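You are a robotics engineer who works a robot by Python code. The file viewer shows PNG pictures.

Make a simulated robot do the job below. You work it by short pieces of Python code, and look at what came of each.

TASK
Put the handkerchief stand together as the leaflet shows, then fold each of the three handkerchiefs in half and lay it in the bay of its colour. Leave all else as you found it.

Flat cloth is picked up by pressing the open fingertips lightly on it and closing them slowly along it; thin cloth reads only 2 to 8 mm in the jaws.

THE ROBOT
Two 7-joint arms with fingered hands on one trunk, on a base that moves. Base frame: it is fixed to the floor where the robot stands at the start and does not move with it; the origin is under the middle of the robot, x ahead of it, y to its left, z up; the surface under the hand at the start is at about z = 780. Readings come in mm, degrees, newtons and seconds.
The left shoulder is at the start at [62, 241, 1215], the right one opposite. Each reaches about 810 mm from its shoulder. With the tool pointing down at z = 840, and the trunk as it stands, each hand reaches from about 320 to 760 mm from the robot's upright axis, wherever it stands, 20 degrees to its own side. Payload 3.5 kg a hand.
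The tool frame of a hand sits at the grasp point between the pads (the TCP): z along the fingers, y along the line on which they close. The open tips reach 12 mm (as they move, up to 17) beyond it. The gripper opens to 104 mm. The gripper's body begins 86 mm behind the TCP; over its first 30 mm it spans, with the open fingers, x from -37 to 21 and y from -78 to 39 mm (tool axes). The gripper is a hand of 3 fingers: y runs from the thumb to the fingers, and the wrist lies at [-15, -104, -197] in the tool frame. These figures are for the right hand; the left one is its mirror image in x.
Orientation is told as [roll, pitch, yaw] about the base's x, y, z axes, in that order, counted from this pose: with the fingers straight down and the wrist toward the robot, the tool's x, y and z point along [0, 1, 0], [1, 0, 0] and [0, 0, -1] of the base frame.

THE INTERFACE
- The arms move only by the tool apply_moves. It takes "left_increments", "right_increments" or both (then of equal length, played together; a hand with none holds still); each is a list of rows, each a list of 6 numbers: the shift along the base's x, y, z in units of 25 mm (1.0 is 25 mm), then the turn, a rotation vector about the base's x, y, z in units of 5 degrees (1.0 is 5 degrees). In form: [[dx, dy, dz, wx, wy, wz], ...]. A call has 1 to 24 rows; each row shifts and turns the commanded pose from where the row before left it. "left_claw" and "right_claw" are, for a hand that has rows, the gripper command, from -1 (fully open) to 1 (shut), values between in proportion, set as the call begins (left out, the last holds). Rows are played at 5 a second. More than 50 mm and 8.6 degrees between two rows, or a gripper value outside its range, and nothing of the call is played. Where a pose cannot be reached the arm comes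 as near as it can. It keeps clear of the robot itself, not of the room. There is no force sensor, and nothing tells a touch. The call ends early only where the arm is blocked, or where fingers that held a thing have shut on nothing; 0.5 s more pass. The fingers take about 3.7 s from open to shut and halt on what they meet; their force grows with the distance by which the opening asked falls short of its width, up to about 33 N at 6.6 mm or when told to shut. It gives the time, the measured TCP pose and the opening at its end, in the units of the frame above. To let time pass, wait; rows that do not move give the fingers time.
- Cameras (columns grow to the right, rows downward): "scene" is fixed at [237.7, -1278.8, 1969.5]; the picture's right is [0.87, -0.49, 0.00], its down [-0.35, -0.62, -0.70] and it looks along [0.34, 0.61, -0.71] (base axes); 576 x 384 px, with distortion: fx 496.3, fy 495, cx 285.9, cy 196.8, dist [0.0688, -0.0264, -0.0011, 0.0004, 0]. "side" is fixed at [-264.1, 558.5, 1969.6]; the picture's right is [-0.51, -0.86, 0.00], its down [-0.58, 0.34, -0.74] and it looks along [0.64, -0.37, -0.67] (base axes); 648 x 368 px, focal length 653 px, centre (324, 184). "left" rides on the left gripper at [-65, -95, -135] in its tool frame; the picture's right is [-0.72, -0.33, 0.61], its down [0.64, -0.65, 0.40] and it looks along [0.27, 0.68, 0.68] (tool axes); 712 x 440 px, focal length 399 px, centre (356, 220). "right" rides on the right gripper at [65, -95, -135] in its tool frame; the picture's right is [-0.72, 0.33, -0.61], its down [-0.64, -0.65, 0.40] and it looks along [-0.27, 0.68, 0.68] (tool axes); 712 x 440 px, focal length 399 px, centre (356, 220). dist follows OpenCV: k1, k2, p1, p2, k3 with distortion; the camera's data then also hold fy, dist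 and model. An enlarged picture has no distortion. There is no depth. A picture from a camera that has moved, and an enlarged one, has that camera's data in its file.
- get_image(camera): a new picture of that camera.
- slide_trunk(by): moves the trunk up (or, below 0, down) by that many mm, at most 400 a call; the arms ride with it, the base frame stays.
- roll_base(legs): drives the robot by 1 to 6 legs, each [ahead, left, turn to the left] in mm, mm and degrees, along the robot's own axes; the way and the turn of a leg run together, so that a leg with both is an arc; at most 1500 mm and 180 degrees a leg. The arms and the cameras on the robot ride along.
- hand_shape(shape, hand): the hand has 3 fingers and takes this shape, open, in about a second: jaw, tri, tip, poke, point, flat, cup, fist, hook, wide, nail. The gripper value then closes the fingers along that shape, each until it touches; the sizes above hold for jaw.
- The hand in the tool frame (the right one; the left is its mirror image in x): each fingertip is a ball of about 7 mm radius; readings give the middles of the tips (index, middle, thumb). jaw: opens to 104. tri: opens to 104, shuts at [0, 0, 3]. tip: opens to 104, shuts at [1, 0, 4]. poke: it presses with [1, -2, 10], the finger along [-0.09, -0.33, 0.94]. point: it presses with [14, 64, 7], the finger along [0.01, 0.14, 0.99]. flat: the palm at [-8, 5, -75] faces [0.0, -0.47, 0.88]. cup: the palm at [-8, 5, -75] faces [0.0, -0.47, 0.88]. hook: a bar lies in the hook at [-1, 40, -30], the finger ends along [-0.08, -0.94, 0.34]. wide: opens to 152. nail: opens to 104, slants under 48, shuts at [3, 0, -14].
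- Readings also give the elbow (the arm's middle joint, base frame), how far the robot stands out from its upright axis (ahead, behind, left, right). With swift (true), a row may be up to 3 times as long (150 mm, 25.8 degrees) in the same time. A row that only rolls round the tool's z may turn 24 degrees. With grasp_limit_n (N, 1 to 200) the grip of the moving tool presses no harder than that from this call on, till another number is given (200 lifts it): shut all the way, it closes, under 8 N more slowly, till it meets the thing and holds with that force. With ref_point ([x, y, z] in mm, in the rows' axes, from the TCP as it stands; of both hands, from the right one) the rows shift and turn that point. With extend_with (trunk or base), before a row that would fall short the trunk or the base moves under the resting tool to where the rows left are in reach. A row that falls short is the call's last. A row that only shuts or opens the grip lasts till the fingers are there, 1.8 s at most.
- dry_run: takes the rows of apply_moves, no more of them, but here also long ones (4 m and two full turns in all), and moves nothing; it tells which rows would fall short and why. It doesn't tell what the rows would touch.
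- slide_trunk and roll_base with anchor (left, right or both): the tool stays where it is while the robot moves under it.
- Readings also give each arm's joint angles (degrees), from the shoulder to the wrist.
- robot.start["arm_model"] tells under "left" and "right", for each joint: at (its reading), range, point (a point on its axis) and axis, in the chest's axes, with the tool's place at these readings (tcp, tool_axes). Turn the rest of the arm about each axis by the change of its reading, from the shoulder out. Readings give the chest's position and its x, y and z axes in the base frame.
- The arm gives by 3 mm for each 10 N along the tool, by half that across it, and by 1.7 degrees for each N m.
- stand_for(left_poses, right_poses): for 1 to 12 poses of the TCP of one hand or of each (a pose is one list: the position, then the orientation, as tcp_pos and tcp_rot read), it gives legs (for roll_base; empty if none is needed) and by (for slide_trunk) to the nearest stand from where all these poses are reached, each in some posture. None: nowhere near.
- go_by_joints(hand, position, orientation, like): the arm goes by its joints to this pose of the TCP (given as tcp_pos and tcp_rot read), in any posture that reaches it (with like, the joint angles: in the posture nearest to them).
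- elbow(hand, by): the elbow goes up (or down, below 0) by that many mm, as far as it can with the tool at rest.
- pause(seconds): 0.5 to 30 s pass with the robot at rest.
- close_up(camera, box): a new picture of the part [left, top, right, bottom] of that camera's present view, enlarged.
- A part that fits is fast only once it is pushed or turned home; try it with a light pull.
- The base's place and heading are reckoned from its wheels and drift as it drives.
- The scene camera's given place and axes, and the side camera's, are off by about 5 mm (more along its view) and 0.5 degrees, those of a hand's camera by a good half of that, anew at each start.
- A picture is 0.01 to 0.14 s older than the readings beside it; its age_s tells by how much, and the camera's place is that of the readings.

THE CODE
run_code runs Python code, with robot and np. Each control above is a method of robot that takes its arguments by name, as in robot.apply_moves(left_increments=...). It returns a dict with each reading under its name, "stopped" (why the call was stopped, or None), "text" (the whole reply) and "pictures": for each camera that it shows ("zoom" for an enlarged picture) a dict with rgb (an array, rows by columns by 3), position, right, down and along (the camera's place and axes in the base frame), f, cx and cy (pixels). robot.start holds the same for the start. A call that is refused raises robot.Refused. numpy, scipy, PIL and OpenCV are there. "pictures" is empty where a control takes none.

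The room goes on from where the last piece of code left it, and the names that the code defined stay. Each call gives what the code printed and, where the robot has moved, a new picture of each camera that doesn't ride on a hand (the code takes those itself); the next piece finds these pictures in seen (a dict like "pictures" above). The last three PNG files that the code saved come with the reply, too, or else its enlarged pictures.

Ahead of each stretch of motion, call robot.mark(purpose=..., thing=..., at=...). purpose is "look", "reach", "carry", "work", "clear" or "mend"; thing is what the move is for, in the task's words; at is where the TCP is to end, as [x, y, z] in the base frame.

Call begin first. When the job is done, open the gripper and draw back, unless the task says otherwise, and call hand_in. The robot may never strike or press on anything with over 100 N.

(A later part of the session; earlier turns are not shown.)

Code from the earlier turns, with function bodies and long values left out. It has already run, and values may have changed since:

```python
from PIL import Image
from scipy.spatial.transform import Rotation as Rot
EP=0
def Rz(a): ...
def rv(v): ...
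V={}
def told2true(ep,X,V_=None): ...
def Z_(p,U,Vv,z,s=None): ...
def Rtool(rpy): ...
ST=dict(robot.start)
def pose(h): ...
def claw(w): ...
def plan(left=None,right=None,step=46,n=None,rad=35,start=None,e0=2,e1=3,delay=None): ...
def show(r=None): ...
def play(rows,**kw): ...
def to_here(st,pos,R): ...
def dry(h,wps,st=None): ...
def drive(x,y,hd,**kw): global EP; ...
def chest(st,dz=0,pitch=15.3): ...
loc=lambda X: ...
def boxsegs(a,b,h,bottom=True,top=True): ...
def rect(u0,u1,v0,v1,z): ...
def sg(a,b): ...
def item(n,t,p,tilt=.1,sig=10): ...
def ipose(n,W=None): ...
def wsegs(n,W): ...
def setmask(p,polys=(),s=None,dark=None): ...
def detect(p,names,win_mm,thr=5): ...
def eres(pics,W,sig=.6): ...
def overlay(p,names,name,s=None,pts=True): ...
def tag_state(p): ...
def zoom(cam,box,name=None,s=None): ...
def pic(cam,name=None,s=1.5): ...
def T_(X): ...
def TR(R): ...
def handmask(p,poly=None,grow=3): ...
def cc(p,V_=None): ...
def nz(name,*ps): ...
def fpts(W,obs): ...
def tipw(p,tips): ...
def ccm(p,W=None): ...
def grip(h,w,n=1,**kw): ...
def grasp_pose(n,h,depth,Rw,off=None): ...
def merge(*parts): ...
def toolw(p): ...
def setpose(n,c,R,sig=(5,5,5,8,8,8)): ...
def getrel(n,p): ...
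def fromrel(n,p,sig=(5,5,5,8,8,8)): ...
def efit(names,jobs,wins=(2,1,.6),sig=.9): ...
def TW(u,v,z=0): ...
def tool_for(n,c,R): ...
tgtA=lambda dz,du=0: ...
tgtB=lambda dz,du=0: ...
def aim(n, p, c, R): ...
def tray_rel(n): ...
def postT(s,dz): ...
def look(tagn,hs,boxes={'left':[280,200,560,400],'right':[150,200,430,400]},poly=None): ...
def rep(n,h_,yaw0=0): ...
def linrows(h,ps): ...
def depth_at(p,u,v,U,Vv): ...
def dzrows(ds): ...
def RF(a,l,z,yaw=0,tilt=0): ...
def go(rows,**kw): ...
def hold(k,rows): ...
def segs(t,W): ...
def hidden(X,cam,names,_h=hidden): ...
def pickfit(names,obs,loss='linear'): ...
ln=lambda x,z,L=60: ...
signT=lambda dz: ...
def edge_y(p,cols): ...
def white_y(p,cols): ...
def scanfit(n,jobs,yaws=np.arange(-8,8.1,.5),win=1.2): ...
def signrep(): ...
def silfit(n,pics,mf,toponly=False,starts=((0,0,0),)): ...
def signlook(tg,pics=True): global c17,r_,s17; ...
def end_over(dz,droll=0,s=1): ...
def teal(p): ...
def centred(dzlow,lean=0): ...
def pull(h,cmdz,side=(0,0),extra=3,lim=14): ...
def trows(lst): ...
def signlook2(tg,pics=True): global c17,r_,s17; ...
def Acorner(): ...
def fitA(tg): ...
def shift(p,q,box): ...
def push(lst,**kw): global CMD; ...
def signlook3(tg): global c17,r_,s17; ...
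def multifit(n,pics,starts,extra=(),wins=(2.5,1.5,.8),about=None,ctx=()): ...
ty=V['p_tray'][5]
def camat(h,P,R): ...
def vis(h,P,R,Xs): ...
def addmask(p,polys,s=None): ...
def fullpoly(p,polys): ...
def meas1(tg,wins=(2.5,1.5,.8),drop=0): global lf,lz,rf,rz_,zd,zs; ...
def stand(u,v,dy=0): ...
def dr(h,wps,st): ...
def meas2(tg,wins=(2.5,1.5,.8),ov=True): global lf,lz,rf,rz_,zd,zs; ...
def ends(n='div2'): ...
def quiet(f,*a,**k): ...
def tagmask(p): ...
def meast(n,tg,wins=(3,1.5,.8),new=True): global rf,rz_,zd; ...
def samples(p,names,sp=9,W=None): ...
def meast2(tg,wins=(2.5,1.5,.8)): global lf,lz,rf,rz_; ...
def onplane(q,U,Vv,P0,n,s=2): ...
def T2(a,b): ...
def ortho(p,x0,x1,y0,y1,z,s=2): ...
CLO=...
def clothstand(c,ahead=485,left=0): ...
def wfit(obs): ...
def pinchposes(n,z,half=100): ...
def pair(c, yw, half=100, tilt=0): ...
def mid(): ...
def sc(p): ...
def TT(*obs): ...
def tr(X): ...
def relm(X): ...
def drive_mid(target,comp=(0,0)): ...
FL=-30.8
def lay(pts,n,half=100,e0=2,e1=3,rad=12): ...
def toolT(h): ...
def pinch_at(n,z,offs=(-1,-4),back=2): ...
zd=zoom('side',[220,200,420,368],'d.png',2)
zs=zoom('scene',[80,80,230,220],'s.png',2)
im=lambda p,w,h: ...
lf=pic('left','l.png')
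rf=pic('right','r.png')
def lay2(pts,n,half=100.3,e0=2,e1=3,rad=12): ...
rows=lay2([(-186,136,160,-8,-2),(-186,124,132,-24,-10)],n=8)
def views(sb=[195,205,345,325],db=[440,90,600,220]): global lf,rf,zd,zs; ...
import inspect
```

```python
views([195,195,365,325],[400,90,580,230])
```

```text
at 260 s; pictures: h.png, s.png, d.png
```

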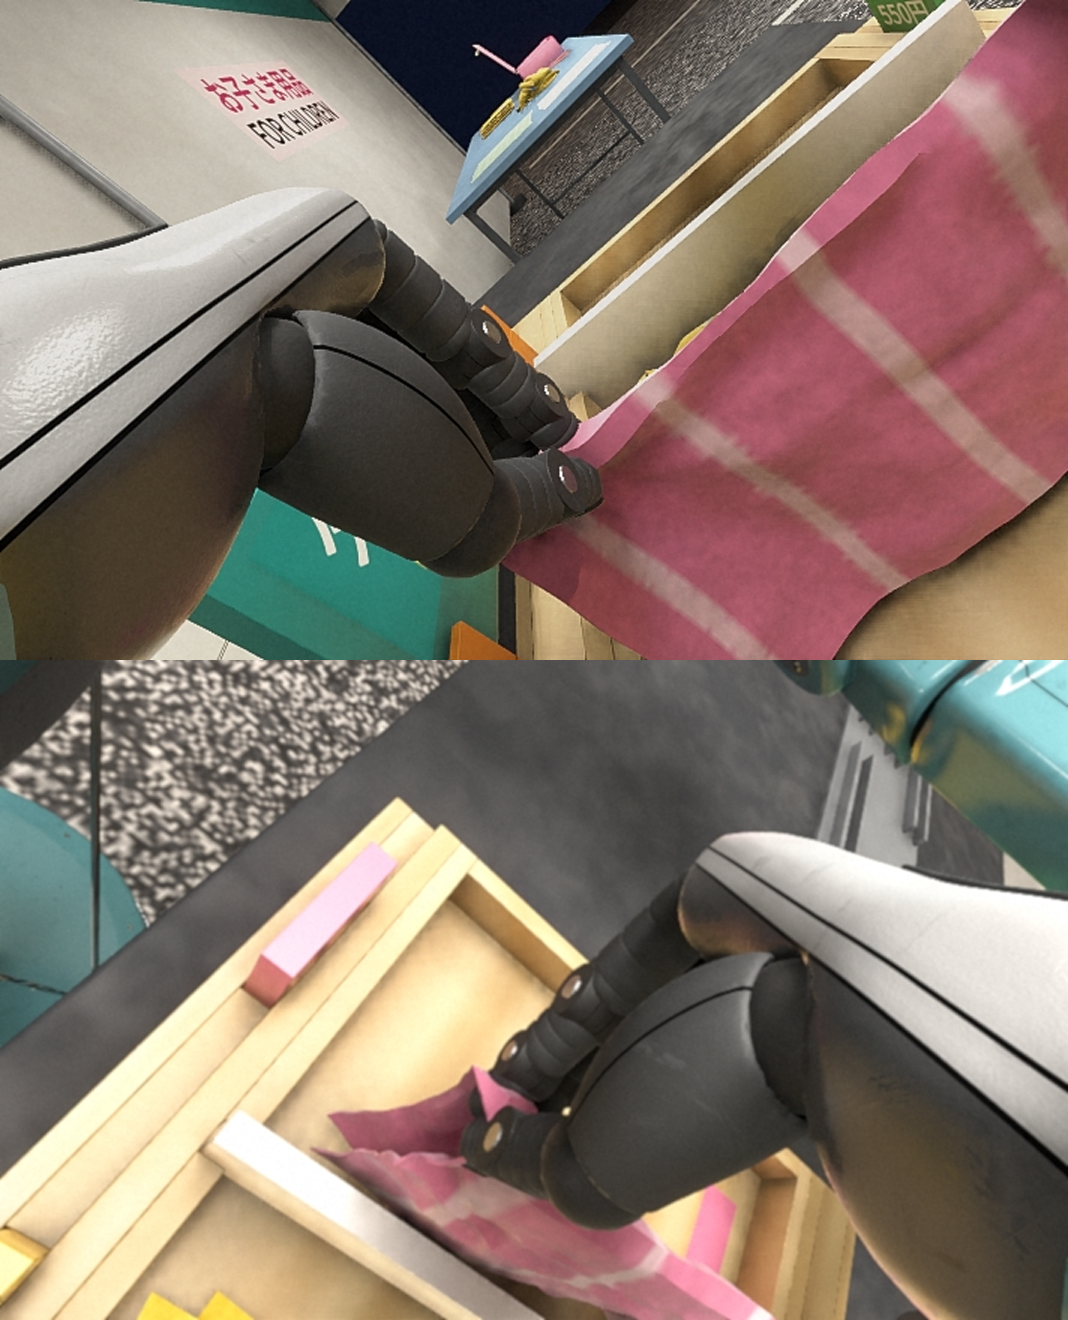

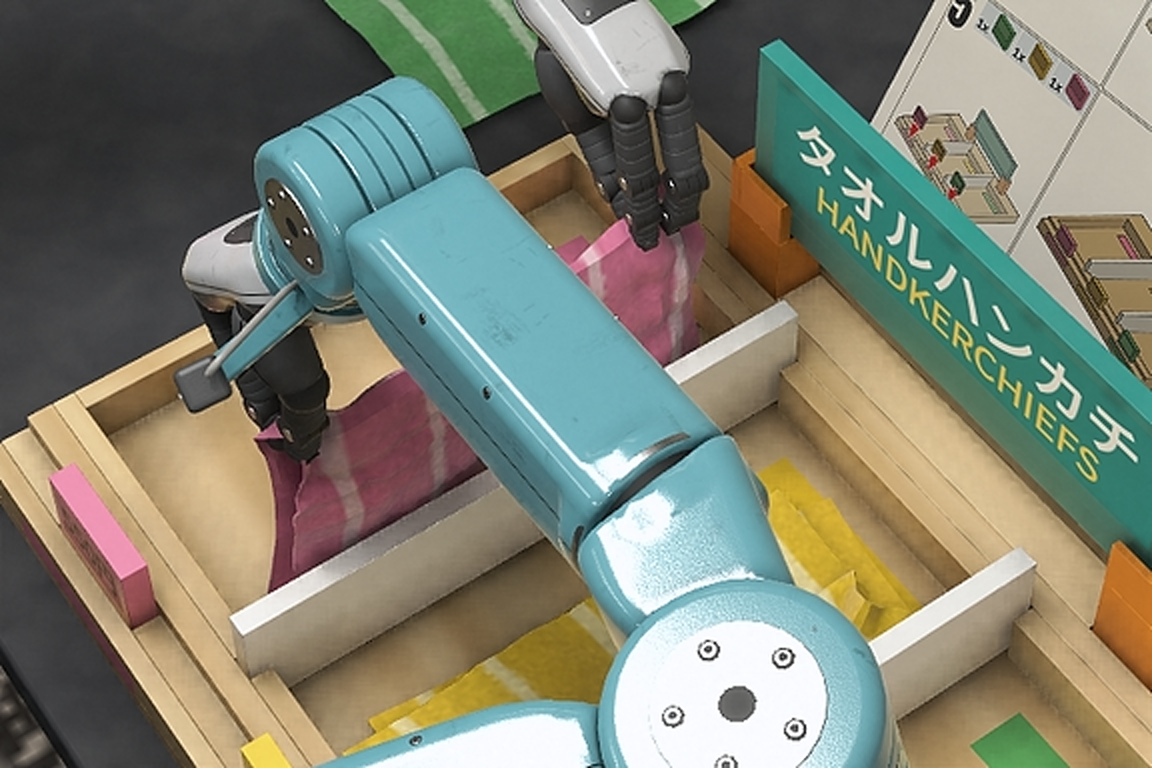

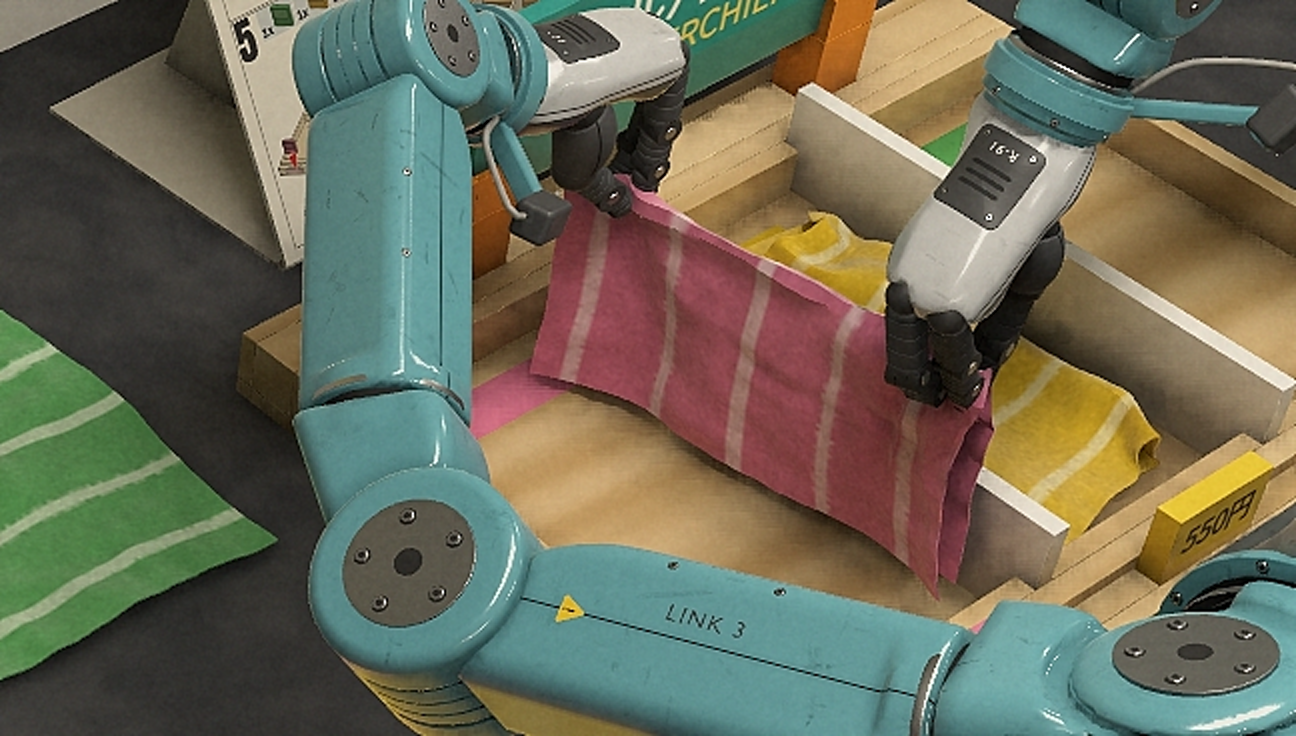

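```python
print(tr(TT((zd,937,598),(rf,328,453))[0] if isinstance(TT((zd,937,598),(rf,328,453)),tuple) else TT((zd,937,598),(rf,328,453))))
print(TT((zd,957,583),(rf,313,490)))
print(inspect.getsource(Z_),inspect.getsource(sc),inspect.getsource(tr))
for H in (0,5,10,15,20,25,30):
    print(H,[tr(Z_(zd,U,Vv,TW(0,0,FL+H)[2])).round(0) for U,Vv in [(531,373),(575,388),(657,415),(735,470),(822,512),(937,598)]])
```

```text
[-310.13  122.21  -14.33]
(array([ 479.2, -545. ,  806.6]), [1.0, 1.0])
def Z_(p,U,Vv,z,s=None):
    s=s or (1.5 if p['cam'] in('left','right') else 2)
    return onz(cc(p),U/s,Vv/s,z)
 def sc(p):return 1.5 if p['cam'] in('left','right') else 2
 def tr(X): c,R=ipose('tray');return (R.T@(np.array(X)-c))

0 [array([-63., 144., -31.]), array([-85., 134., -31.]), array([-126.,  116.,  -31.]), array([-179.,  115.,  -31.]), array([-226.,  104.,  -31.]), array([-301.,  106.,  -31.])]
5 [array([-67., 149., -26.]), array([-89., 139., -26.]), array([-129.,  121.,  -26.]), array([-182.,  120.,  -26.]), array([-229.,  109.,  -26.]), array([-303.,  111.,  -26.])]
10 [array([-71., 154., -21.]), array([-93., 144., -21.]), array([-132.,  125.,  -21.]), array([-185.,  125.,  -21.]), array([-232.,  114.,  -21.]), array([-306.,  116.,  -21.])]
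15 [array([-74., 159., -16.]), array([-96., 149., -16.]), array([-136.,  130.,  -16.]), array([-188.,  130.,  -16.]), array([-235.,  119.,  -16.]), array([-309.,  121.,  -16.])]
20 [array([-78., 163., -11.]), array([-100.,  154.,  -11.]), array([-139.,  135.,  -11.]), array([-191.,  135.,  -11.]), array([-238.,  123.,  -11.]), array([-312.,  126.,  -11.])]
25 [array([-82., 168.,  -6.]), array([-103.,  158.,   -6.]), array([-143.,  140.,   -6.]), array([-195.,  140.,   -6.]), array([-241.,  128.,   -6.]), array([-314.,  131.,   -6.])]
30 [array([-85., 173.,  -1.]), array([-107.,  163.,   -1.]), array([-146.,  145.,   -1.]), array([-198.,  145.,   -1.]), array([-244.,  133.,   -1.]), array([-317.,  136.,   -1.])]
at 260 s; pictures: none, as the robot has not moved
```

```python
robot.mark(purpose='carry',thing='pink handkerchief',at=[float(x) for x in T_(TW(-186,229,FL+35))])
rows=lay2([(-186,108,122,-26,-12),(-186,112,115,-27,-14),(-186,160,113,-28,-18)],n=9,rad=6)
go(rows)
views([195,195,365,325],[400,90,580,230])
```

```text
left [688.3, -474.4, 903.6] [-0.3, -27.7, -86.8] w 0.0 q [79.6, 25.6, -50.8, 74.4, 111.2, -68.1, -56.1] elb [454.0, -163.9, 959.0]
right [487.9, -486.6, 902.8] [-0.3, 17.9, 93.1] w 0.0 q [120.2, 15.0, -93.8, 110.9, 101.7, -66.0, 4.9] elb [513.0, -804.0, 1140.0]
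t 262.2 base [97.2, -540.3, 3.0] chest [191.0, -528.7, 1069.5] stopped None
at 262 s; pictures: scene, side, h.png, s.png, d.png
```

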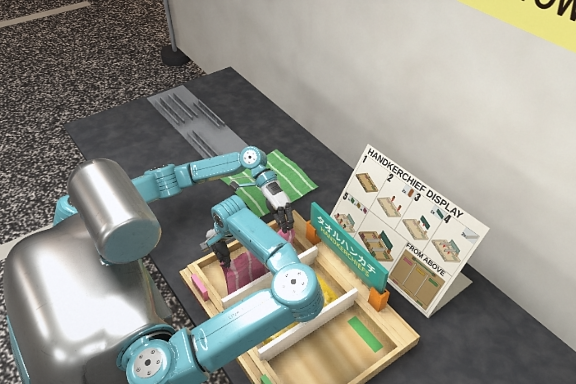

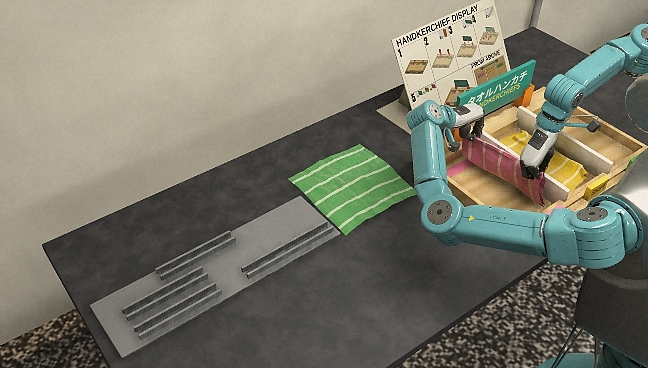

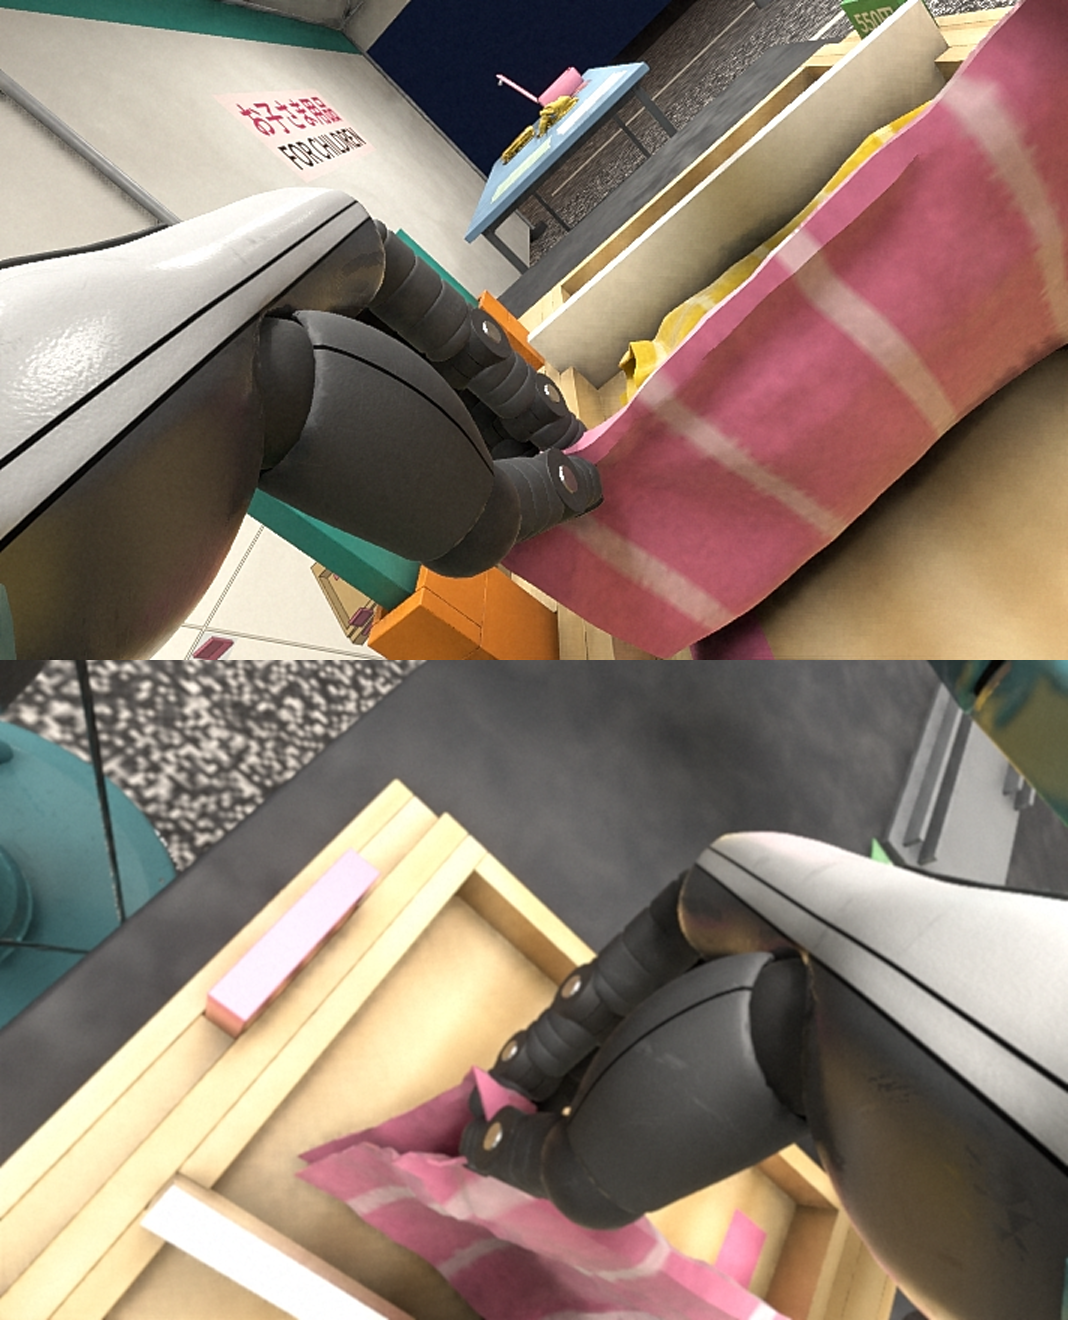

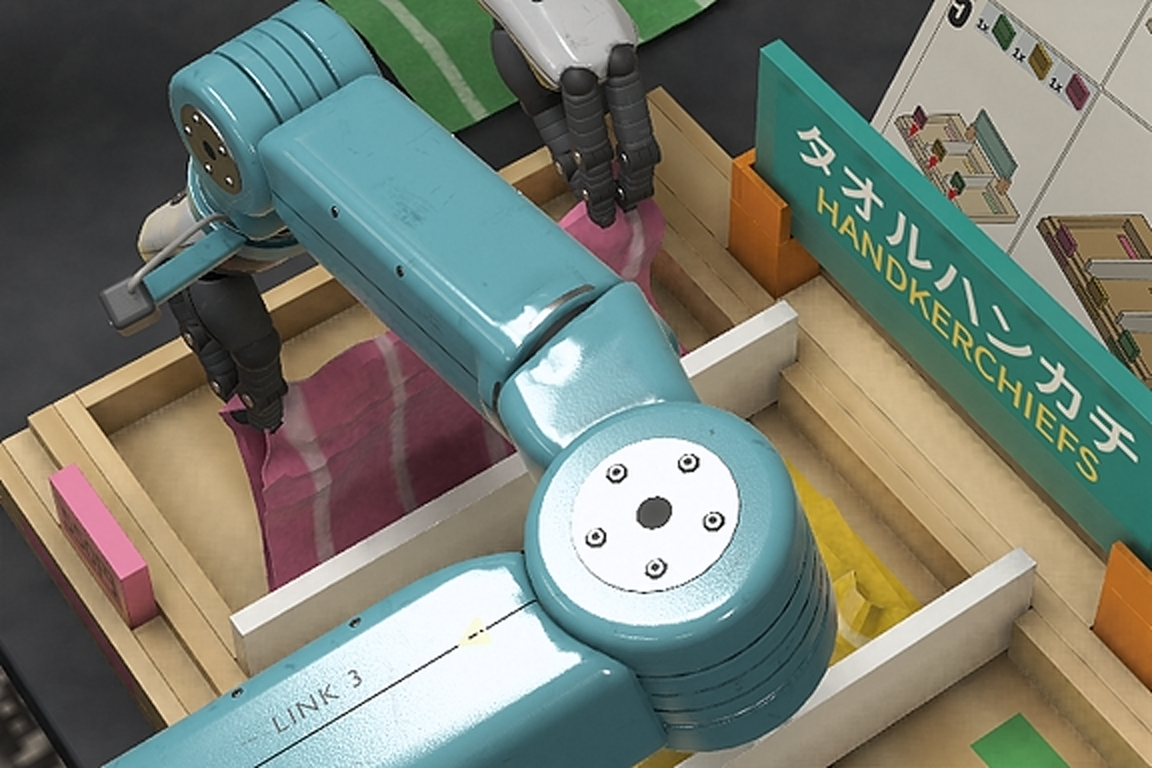

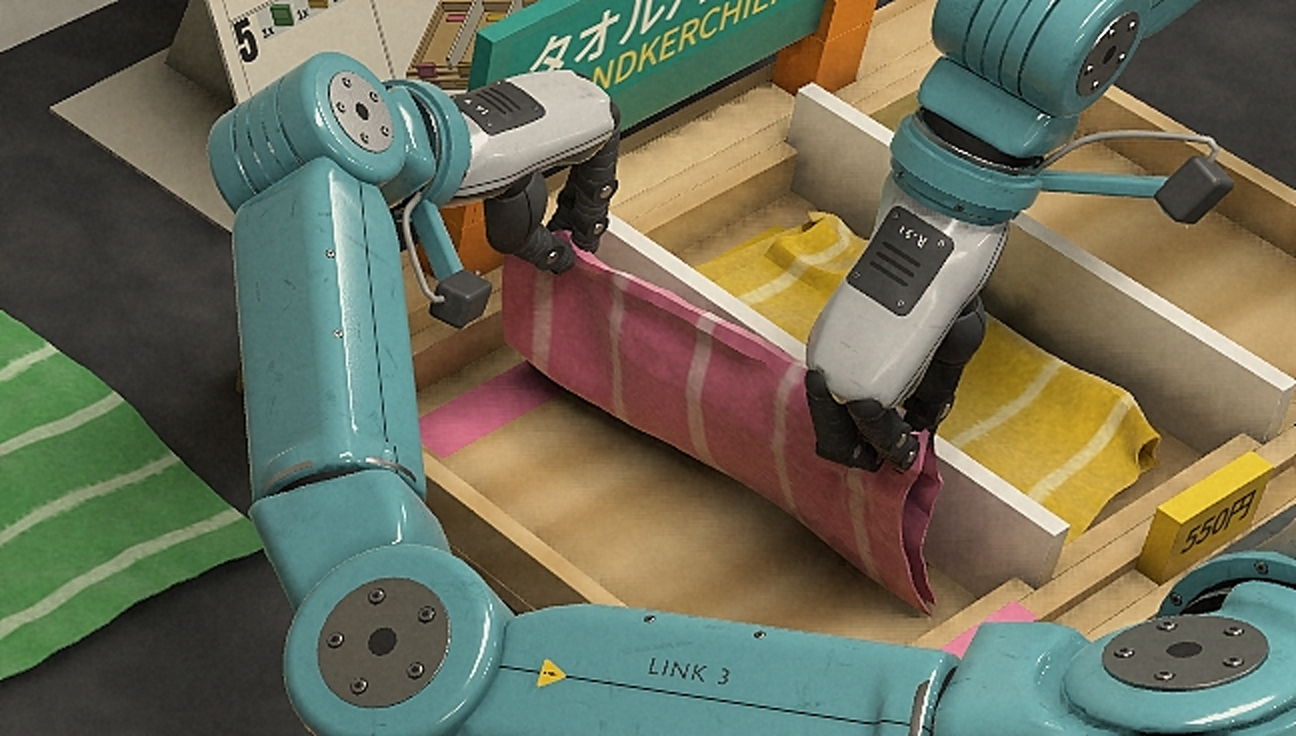

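```python
print(tr(TT((zd,929,614),(rf,298,497))[0]), tr(TT((zd,933,606),(rf,298,514))[0]))
print(tr(Z_(zd,929,614,TW(0,0,FL+2)[2])), tr(Z_(rf,298,497,TW(0,0,FL+2)[2])),tr(Z_(rf,298,514,TW(0,0,FL+2)[2])))
print(tr(toolT('left')[0]) if isinstance(toolT('left'),tuple) else toolT('left'))
rows=lay2([(-186,192,92,-27,-19),(-186,216,62,-26,-20),(-186,229,35,-25,-20)],n=10,rad=20)
print(robot.dry_run(**rows)['text'])
```

```text
[-307.9   120.38  -28.13] [-304.63  114.93  -27.83]
[-306.9   119.81  -28.8 ] [-308.33  120.19  -28.8 ] [-304.11  115.05  -28.8 ]
[-85.11 160.36  82.48]
every row is in reach
left fingertips at the last pose, as now bent (base frame): [[679.0, -406.0, 821.0], [692.0, -404.0, 822.0], [681.0, -395.0, 818.0]]
right fingertips at the last pose, as now bent (base frame): [[478.0, -421.0, 825.0], [491.0, -420.0, 824.0], [483.0, -431.0, 828.0]]
at 262 s; pictures: scene, side
```

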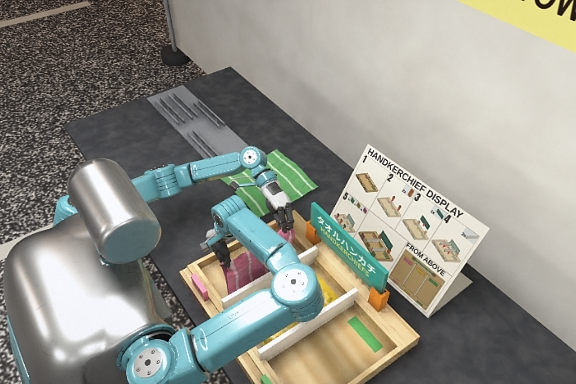

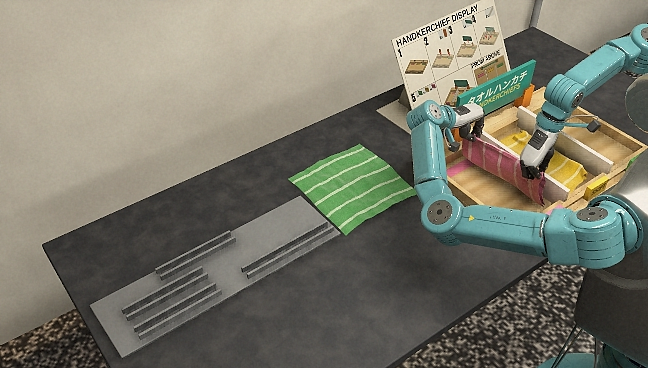

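```python
rows=lay2([(-186,192,93,-27,-19),(-186,217,63,-25,-20),(-186,231,36,-23,-20)],n=10,rad=20)
go(rows)
views([195,195,365,325],[400,90,580,230])
```

```text
left [683.0, -403.9, 825.6] [0.2, -23.1, -86.8] w 0.0 q [72.2, 31.6, -49.4, 72.2, 110.4, -71.6, -66.7] elb [426.0, -136.0, 934.0]
right [483.0, -414.7, 826.0] [0.0, 20.0, 93.3] w 0.0 q [112.9, -1.2, -100.6, 97.3, 94.2, -61.6, 7.4] elb [519.0, -719.0, 1100.0]
t 264.5 base [97.2, -540.3, 3.0] chest [190.9, -528.7, 1069.8] stopped None
at 265 s; pictures: scene, side, h.png, s.png, d.png
```

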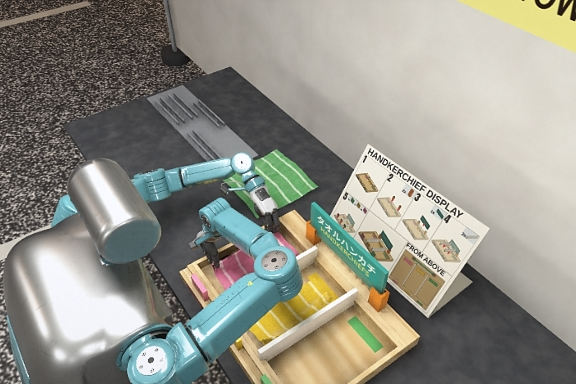

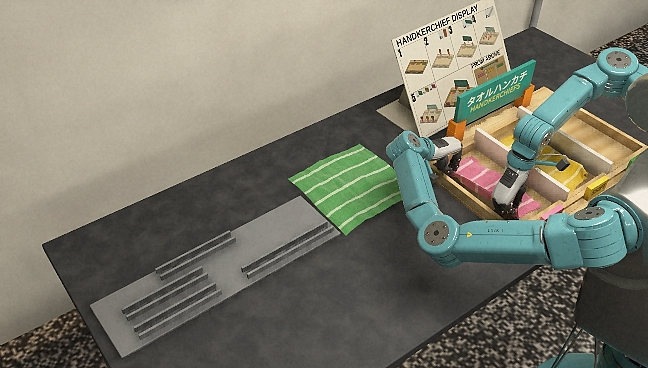

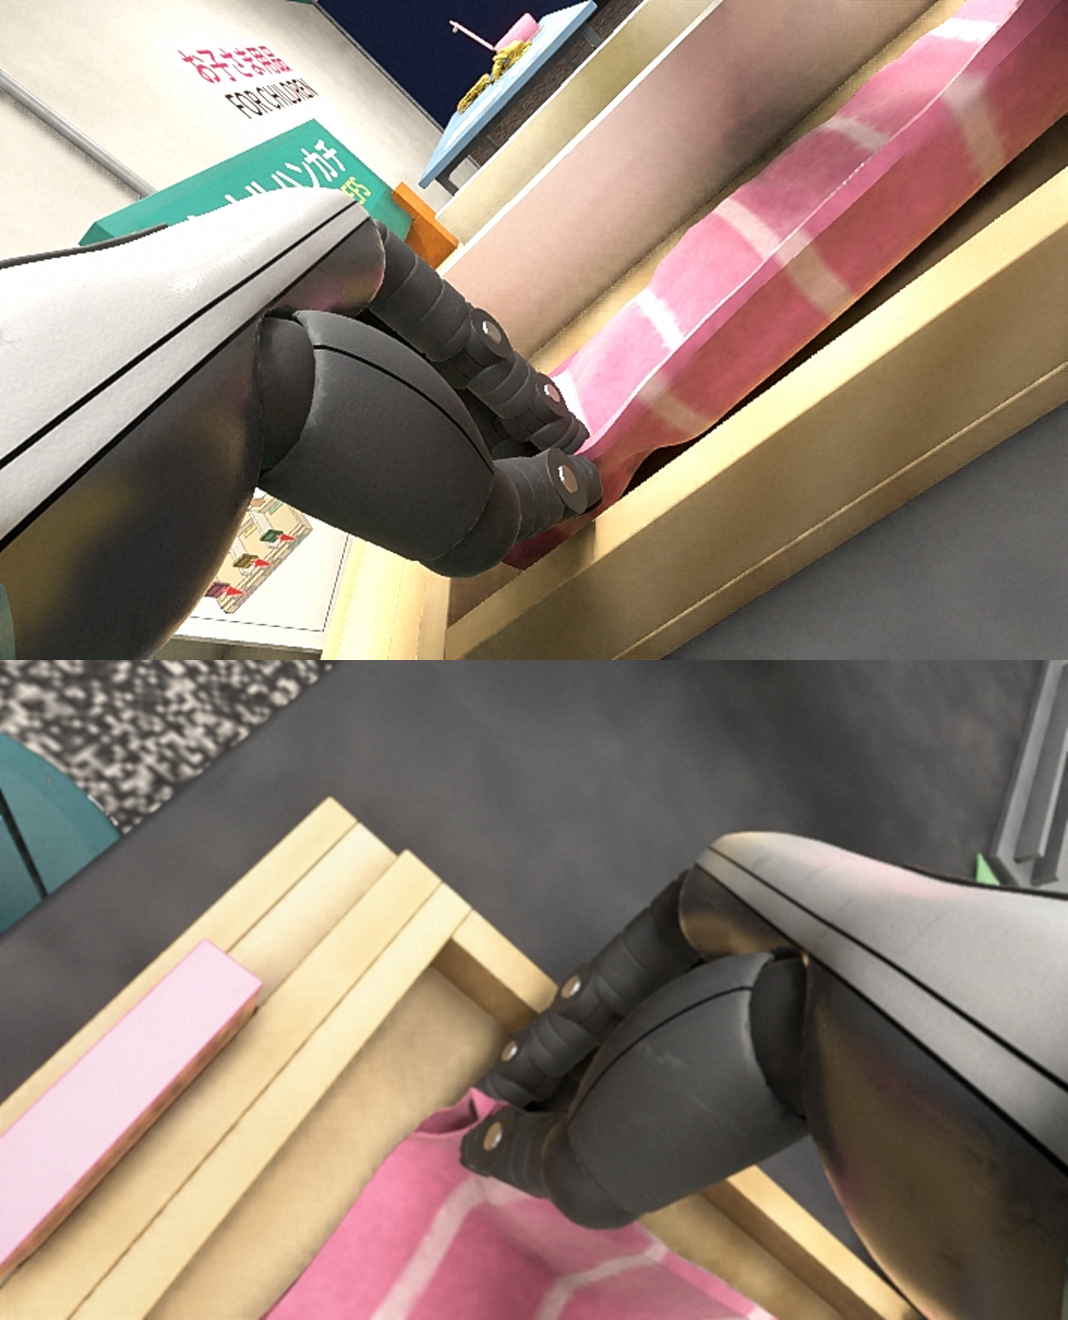

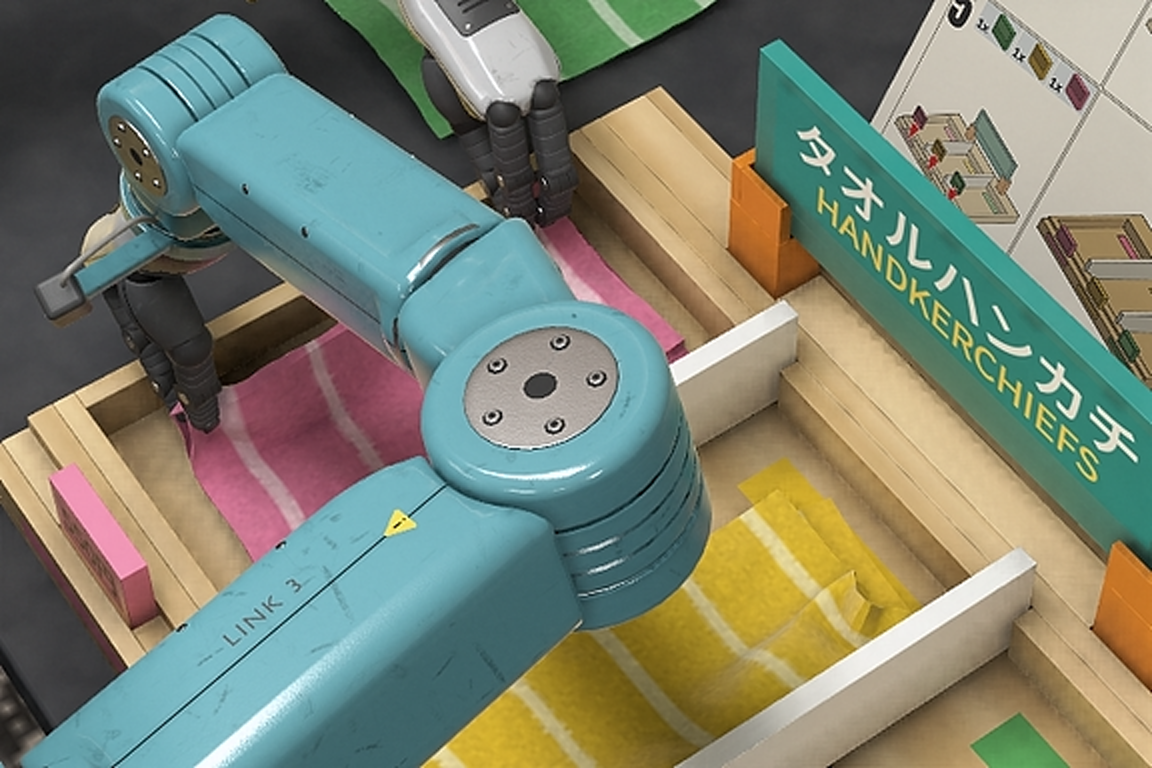

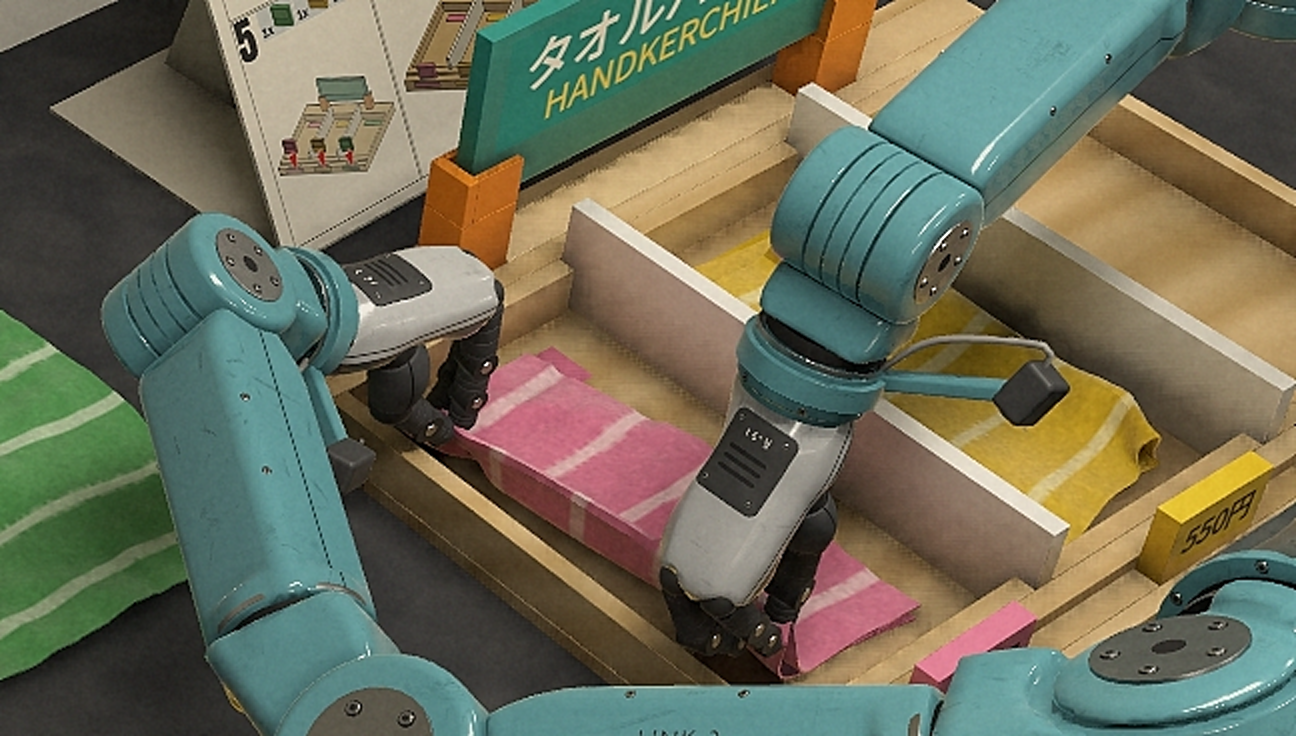

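```python
def rpy_of(R):
    R0_=Rtool([0,0,0]);return Rot.from_matrix(R@R0_.T).as_euler('xyz',degrees=True)
(Lp,LR),(Rp,RR)=pinch_at('green',793)
print(Lp,rpy_of(LR),Rp,rpy_of(RR))
r=robot.stand_for(left_poses=[[float(x) for x in np.r_[Lp,rpy_of(LR)]]],right_poses=[[float(x) for x in np.r_[Rp,rpy_of(RR)]]])
print(r['text'])
b=ST['robot x, y, heading'];bt=told2true(EP,[b[0],b[1],0]);print('base true',bt)
nrm=np.array([1,0.095])/np.hypot(1,.095);print('from edge',309*nrm[0]-nrm@bt[:2])
# try stands
c=np.array(CLO['green'][0])
for dyaw in (0,-10,-20,-30):
  for left in (0,60,120,180):
    p=np.r_[c,0]-Rz(5.43)@[470+225,left,0]
    x,y,_=T_(p);st=(x,y,ty+dyaw-V['e%d'%EP][2])
    a=dr('left',[(Lp+[0,0,60],LR),(Lp,LR)],st);bb=dr('right',[(Rp+[0,0,60],RR),(Rp,RR)],st)
    print(dyaw,left,'L',a[:150].replace('\n',' '),'| R',bb[:100].replace('\n',' '))
```

```text
[ 901.1  -162.87  793.  ] [  0.    -0.8  -86.23] [ 701.73 -179.02  793.  ] [ 0.   -0.8  93.77]
legs: None
by: None
base true [ 107.33 -560.64    0.  ]
from edge 253.78670759997695
0 0 L left hand would fall short: row 9, 10, 11, 12, 13, 14, 15, 16, 17, 18, 19, 20, 21, 23 (row 9: the arm is stretched; short by 11.0 mm and 1.0 degrees;  | R ok
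0 60 L left hand would fall short: row 9, 10, 11, 12, 13, 14, 15, 16, 17, 18, 19, 20, 21, 23 (row 9: the arm is stretched; short by 10.0 mm and 1.0 degrees;  | R ok
0 120 L left hand would fall short: row 9, 10, 11, 12, 13, 14, 15, 16, 17, 18, 19, 20, 22, 24 (row 9: the arm is stretched; short by 11.0 mm and 1.0 degrees;  | R ok
0 180 L left hand would fall short: row 9, 10, 11, 12, 13, 14, 15, 16, 17, 18, 19, 20, 21, 23 (row 9: the arm is stretched; short by 11.0 mm and 1.0 degrees;  | R ok
-10 0 L left hand would fall short: row 10, 11, 12, 13, 14, 15, 16, 17, 18, 19, 20, 22, 24 (row 10: the arm is stretched; short by 5.0 mm and 0.0 degrees; no  | R ok
-10 60 L left hand would fall short: row 11, 12, 13, 14, 15, 16, 17, 18, 19, 20, 22, 24 (row 11: the arm is stretched; short by 9.0 mm and 1.0 degrees; no clea | R ok
-10 120 L left hand would fall short: row 11, 12, 13, 14, 15, 16, 17, 18, 19, 20, 22, 24 (row 11: the arm is stretched; short by 4.0 mm and 0.0 degrees; no clea | R right hand would fall short: row 18, 19, 21 (row 18: joint 2 at its end (1 is at the shoulder); shor
-10 180 L left hand would fall short: row 12, 13, 14, 15, 16, 17, 18, 19, 20, 21, 23 (row 12: the arm is stretched; short by 13.0 mm and 1.0 degrees; no clear p | R right hand would fall short: row 15, 16, 17, 18, 19, 20, 21, 24 (row 15: joint 2 at its end (1 is at
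-20 0 L left hand would fall short: row 14, 15, 16, 17, 18, 19, 20, 22 (row 14: the arm is stretched; short by 7.0 mm and 1.0 degrees; the last pose is in rea | R right hand would fall short: row 17, 18, 19, 21 (row 17: joint 2 at its end (1 is at the shoulder); 
-20 60 L left hand would fall short: row 15, 16, 17, 18, 19, 20, 21, 23 (row 15: the arm is stretched; short by 5.0 mm and 0.0 degrees; the last pose is in rea | R right hand would fall short: row 15, 16, 17, 18, 19, 20, 22 (row 15: joint 2 at its end (1 is at the
-20 120 L left hand would fall short: row 16, 17, 18, 19, 20, 21, 23 (row 16: the arm is stretched; short by 9.0 mm and 1.0 degrees; the last pose is in reach w | R right hand would fall short: row 13, 14, 15, 16, 17, 18, 19, 20, 21, 24 (row 13: joint 2 at its end 
-20 180 L left hand would fall short: row 16, 17, 18, 19, 20, 21, 22, 24 (row 16: the arm is stretched; short by 7.0 mm and 1.0 degrees; the last pose is in rea | R right hand would fall short: row 11, 12, 13, 14, 15, 16, 17, 18, 19, 20, 21, 23 (row 11: joint 2 at 
-30 0 L left hand would fall short: row 20, 21, 23 (row 20: the arm is stretched; short by 5.0 mm and 0.0 degrees; the last pose is in reach with the trunk mo | R right hand would fall short: row 13, 14, 15, 16, 17, 18, 19, 20, 21, 24 (row 13: joint 2 at its end 
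-30 60 L left hand would fall short: row 22, 24 (row 22: the arm is stretched; short by 15.0 mm and 0.0 degrees; the last pose is in reach with the trunk moved | R right hand would fall short: row 11, 12, 13, 14, 15, 16, 17, 18, 19, 20, 21, 24 (row 11: joint 2 at 
-30 120 L left hand would fall short: row 21, 22, 24 (row 21: the arm is stretched; short by 10.0 mm and 1.0 degrees; the last pose is in reach with the trunk m | R right hand would fall short: row 10, 11, 12, 13, 14, 15, 16, 17, 18, 19, 20, 21, 22 (row 10: joint 2
-30 180 L left hand would fall short: row 20, 21, 22, 24 (row 20: the arm is stretched; short by 14.0 mm and 1.0 degrees; the last pose is in reach with the tru | R right hand would fall short: row 9, 10, 11, 12, 13, 14, 15, 16, 17, 18, 19, 20, 21, 22 (row 9: joint
at 265 s; pictures: scene, side
```

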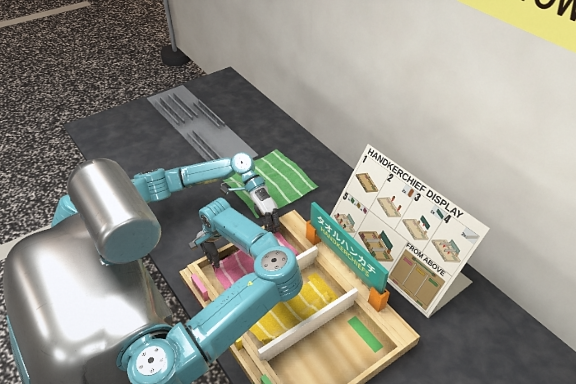

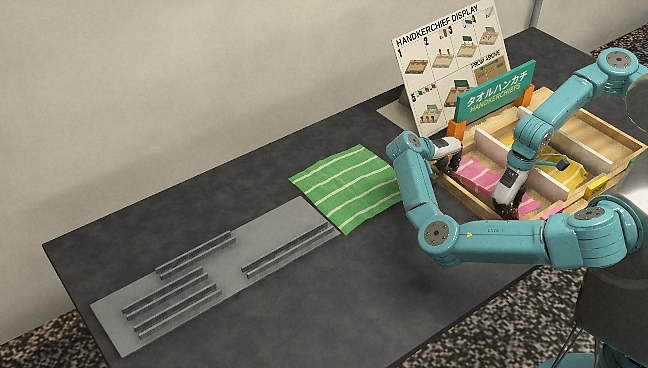

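```python
import re
for dyaw in (0,-10,-15):
  for roll in (0,10,15,20,25):
    left=30
    p=np.r_[c,0]-Rz(5.43)@[470+225,left,0]
    x,y,_=T_(p);st=(x,y,ty+dyaw-V['e%d'%EP][2])
    ax=Rz(6.3-V['e%d'%EP][2])@[0,1,0]
    LR2=rv(-np.array(ax)*roll)@LR
    t=dry('left',[(Lp+[-150,0,100],LR2),(Lp,LR2)],st)
    m=re.search(r'\(row.*',t.replace('\n',' '))
    print(dyaw,roll,(LR2[:,2]).round(2),'ok' if t.startswith('every') else m.group(0)[:260])
```

```text
0 0 [ 0.   -0.01 -1.  ] (row 13: the arm is stretched; short by 6.0 mm and 0.0 degrees; no clear posture reaches the last pose from here; it does with the base 200.0 mm ahead and 0.0 to the left; with extend_with the robot looks for a place from which the rows are in reach) left fing
0 10 [ 0.17 -0.   -0.98] (row 17: the arm is stretched; short by 13.0 mm and 0.0 degrees; no clear posture reaches the last pose from here; it does with the base 100.0 mm ahead and 0.0 to the left and the trunk moved by -150.0; with extend_with the robot looks for a place from which t
0 15 [ 0.26  0.   -0.97] (row 19: the arm is stretched; short by 13.0 mm and 0.0 degrees; no clear posture reaches the last pose from here; it does with the base 100.0 mm ahead and 0.0 to the left and the trunk moved by -150.0; with extend_with the robot looks for a place from which t
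0 20 [ 0.34  0.01 -0.94] (row 20: the arm is stretched; short by 9.0 mm and 0.0 degrees; the last pose is in reach with the trunk moved by -150.0 mm; with extend_with the robot looks for a place from which the rows are in reach) left fingertips at the last pose, as now bent (base fram
0 25 [ 0.42  0.01 -0.91] (row 21: the arm is stretched; short by 4.0 mm and 0.0 degrees; the last pose is in reach with the trunk moved by -100.0 mm; with extend_with the robot looks for a place from which the rows are in reach) left fingertips at the last pose, as now bent (base fram
-10 0 [ 0.   -0.01 -1.  ] (row 18: the arm is stretched; short by 13.0 mm and 0.0 degrees; no clear posture reaches the last pose from here; it does with the base 100.0 mm ahead and 0.0 to the left and the trunk moved by -150.0; with extend_with the robot looks for a place from which t
-10 10 [ 0.17 -0.   -0.98] (row 21: the arm is stretched; short by 12.0 mm and 0.0 degrees; the last pose is in reach with the trunk moved by -100.0 mm; with extend_with the robot looks for a place from which the rows are in reach) left fingertips at the last pose, as now bent (base fra
-10 15 [ 0.26  0.   -0.97] (row 22: the arm is stretched; short by 5.0 mm and 0.0 degrees; the last pose is in reach with the trunk moved by -100.0 mm; with extend_with the robot looks for a place from which the rows are in reach) left fingertips at the last pose, as now bent (base fram
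-10 20 [ 0.34  0.01 -0.94] (row 24: the arm is stretched; short by 17.0 mm and 0.0 degrees; the last pose is in reach with the trunk moved by -150.0 mm; with extend_with the robot looks for a place from which the rows are in reach) left fingertips at the last pose, as now bent (base fra
-10 25 [ 0.42  0.01 -0.91] ok
-15 0 [ 0.   -0.01 -1.  ] (row 20: the arm is stretched; short by 13.0 mm and 0.0 degrees; the last pose is in reach with the trunk moved by -150.0 mm; with extend_with the robot looks for a place from which the rows are in reach) left fingertips at the last pose, as now bent (base fra
-15 10 [ 0.17 -0.   -0.98] (row 23: the arm is stretched; short by 15.0 mm and 0.0 degrees; the last pose is in reach with the trunk moved by -50.0 mm; with extend_with the robot looks for a place from which the rows are in reach) left fingertips at the last pose, as now bent (base fram
-15 15 [ 0.26  0.   -0.97] (row 24: the arm is stretched; short by 12.0 mm and 0.0 degrees; the last pose is in reach with the trunk moved by -150.0 mm; with extend_with the robot looks for a place from which the rows are in reach) left fingertips at the last pose, as now bent (base fra
-15 20 [ 0.34  0.01 -0.94] ok
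-15 25 [ 0.42  0.01 -0.91] ok
at 265 s; pictures: scene, side
```

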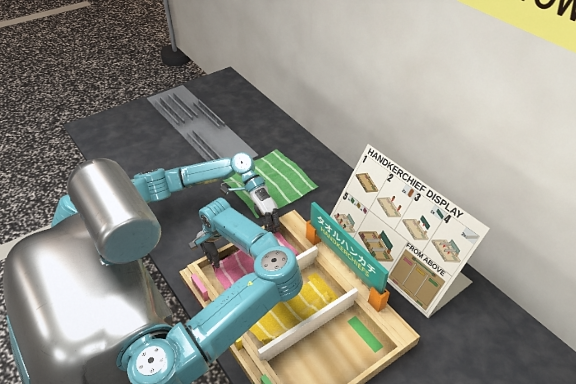

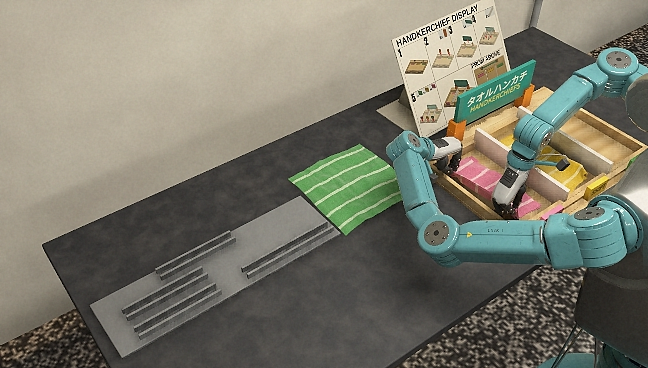

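```python
robot.mark(purpose='clear',thing='pink handkerchief',at=[float(x) for x in T_(TW(-186,236,FL+95))])
rows=hold(4,lay2([(-186,237,62,-20,-17),(-186,238,95,-10,-8)],n=5,rad=20,e1=1))
go(rows,left_claw=claw(26),right_claw=claw(26))
views([195,195,365,325],[400,90,580,230])
```

```text
left [683.5, -397.3, 885.8] [0.0, -10.0, -86.6] w 25.9 q [85.4, 31.6, -56.0, 75.6, 104.2, -78.1, -52.2] elb [450.0, -137.0, 990.0]
right [483.0, -408.2, 885.9] [0.2, 8.0, 93.0] w 26.6 q [115.0, 7.1, -93.9, 104.5, 95.3, -56.2, 7.8] elb [521.0, -762.0, 1116.0]
t 267.7 base [97.2, -540.3, 3.0] chest [190.5, -528.6, 1070.6] stopped None
at 268 s; pictures: scene, side, h.png, s.png, d.png
```

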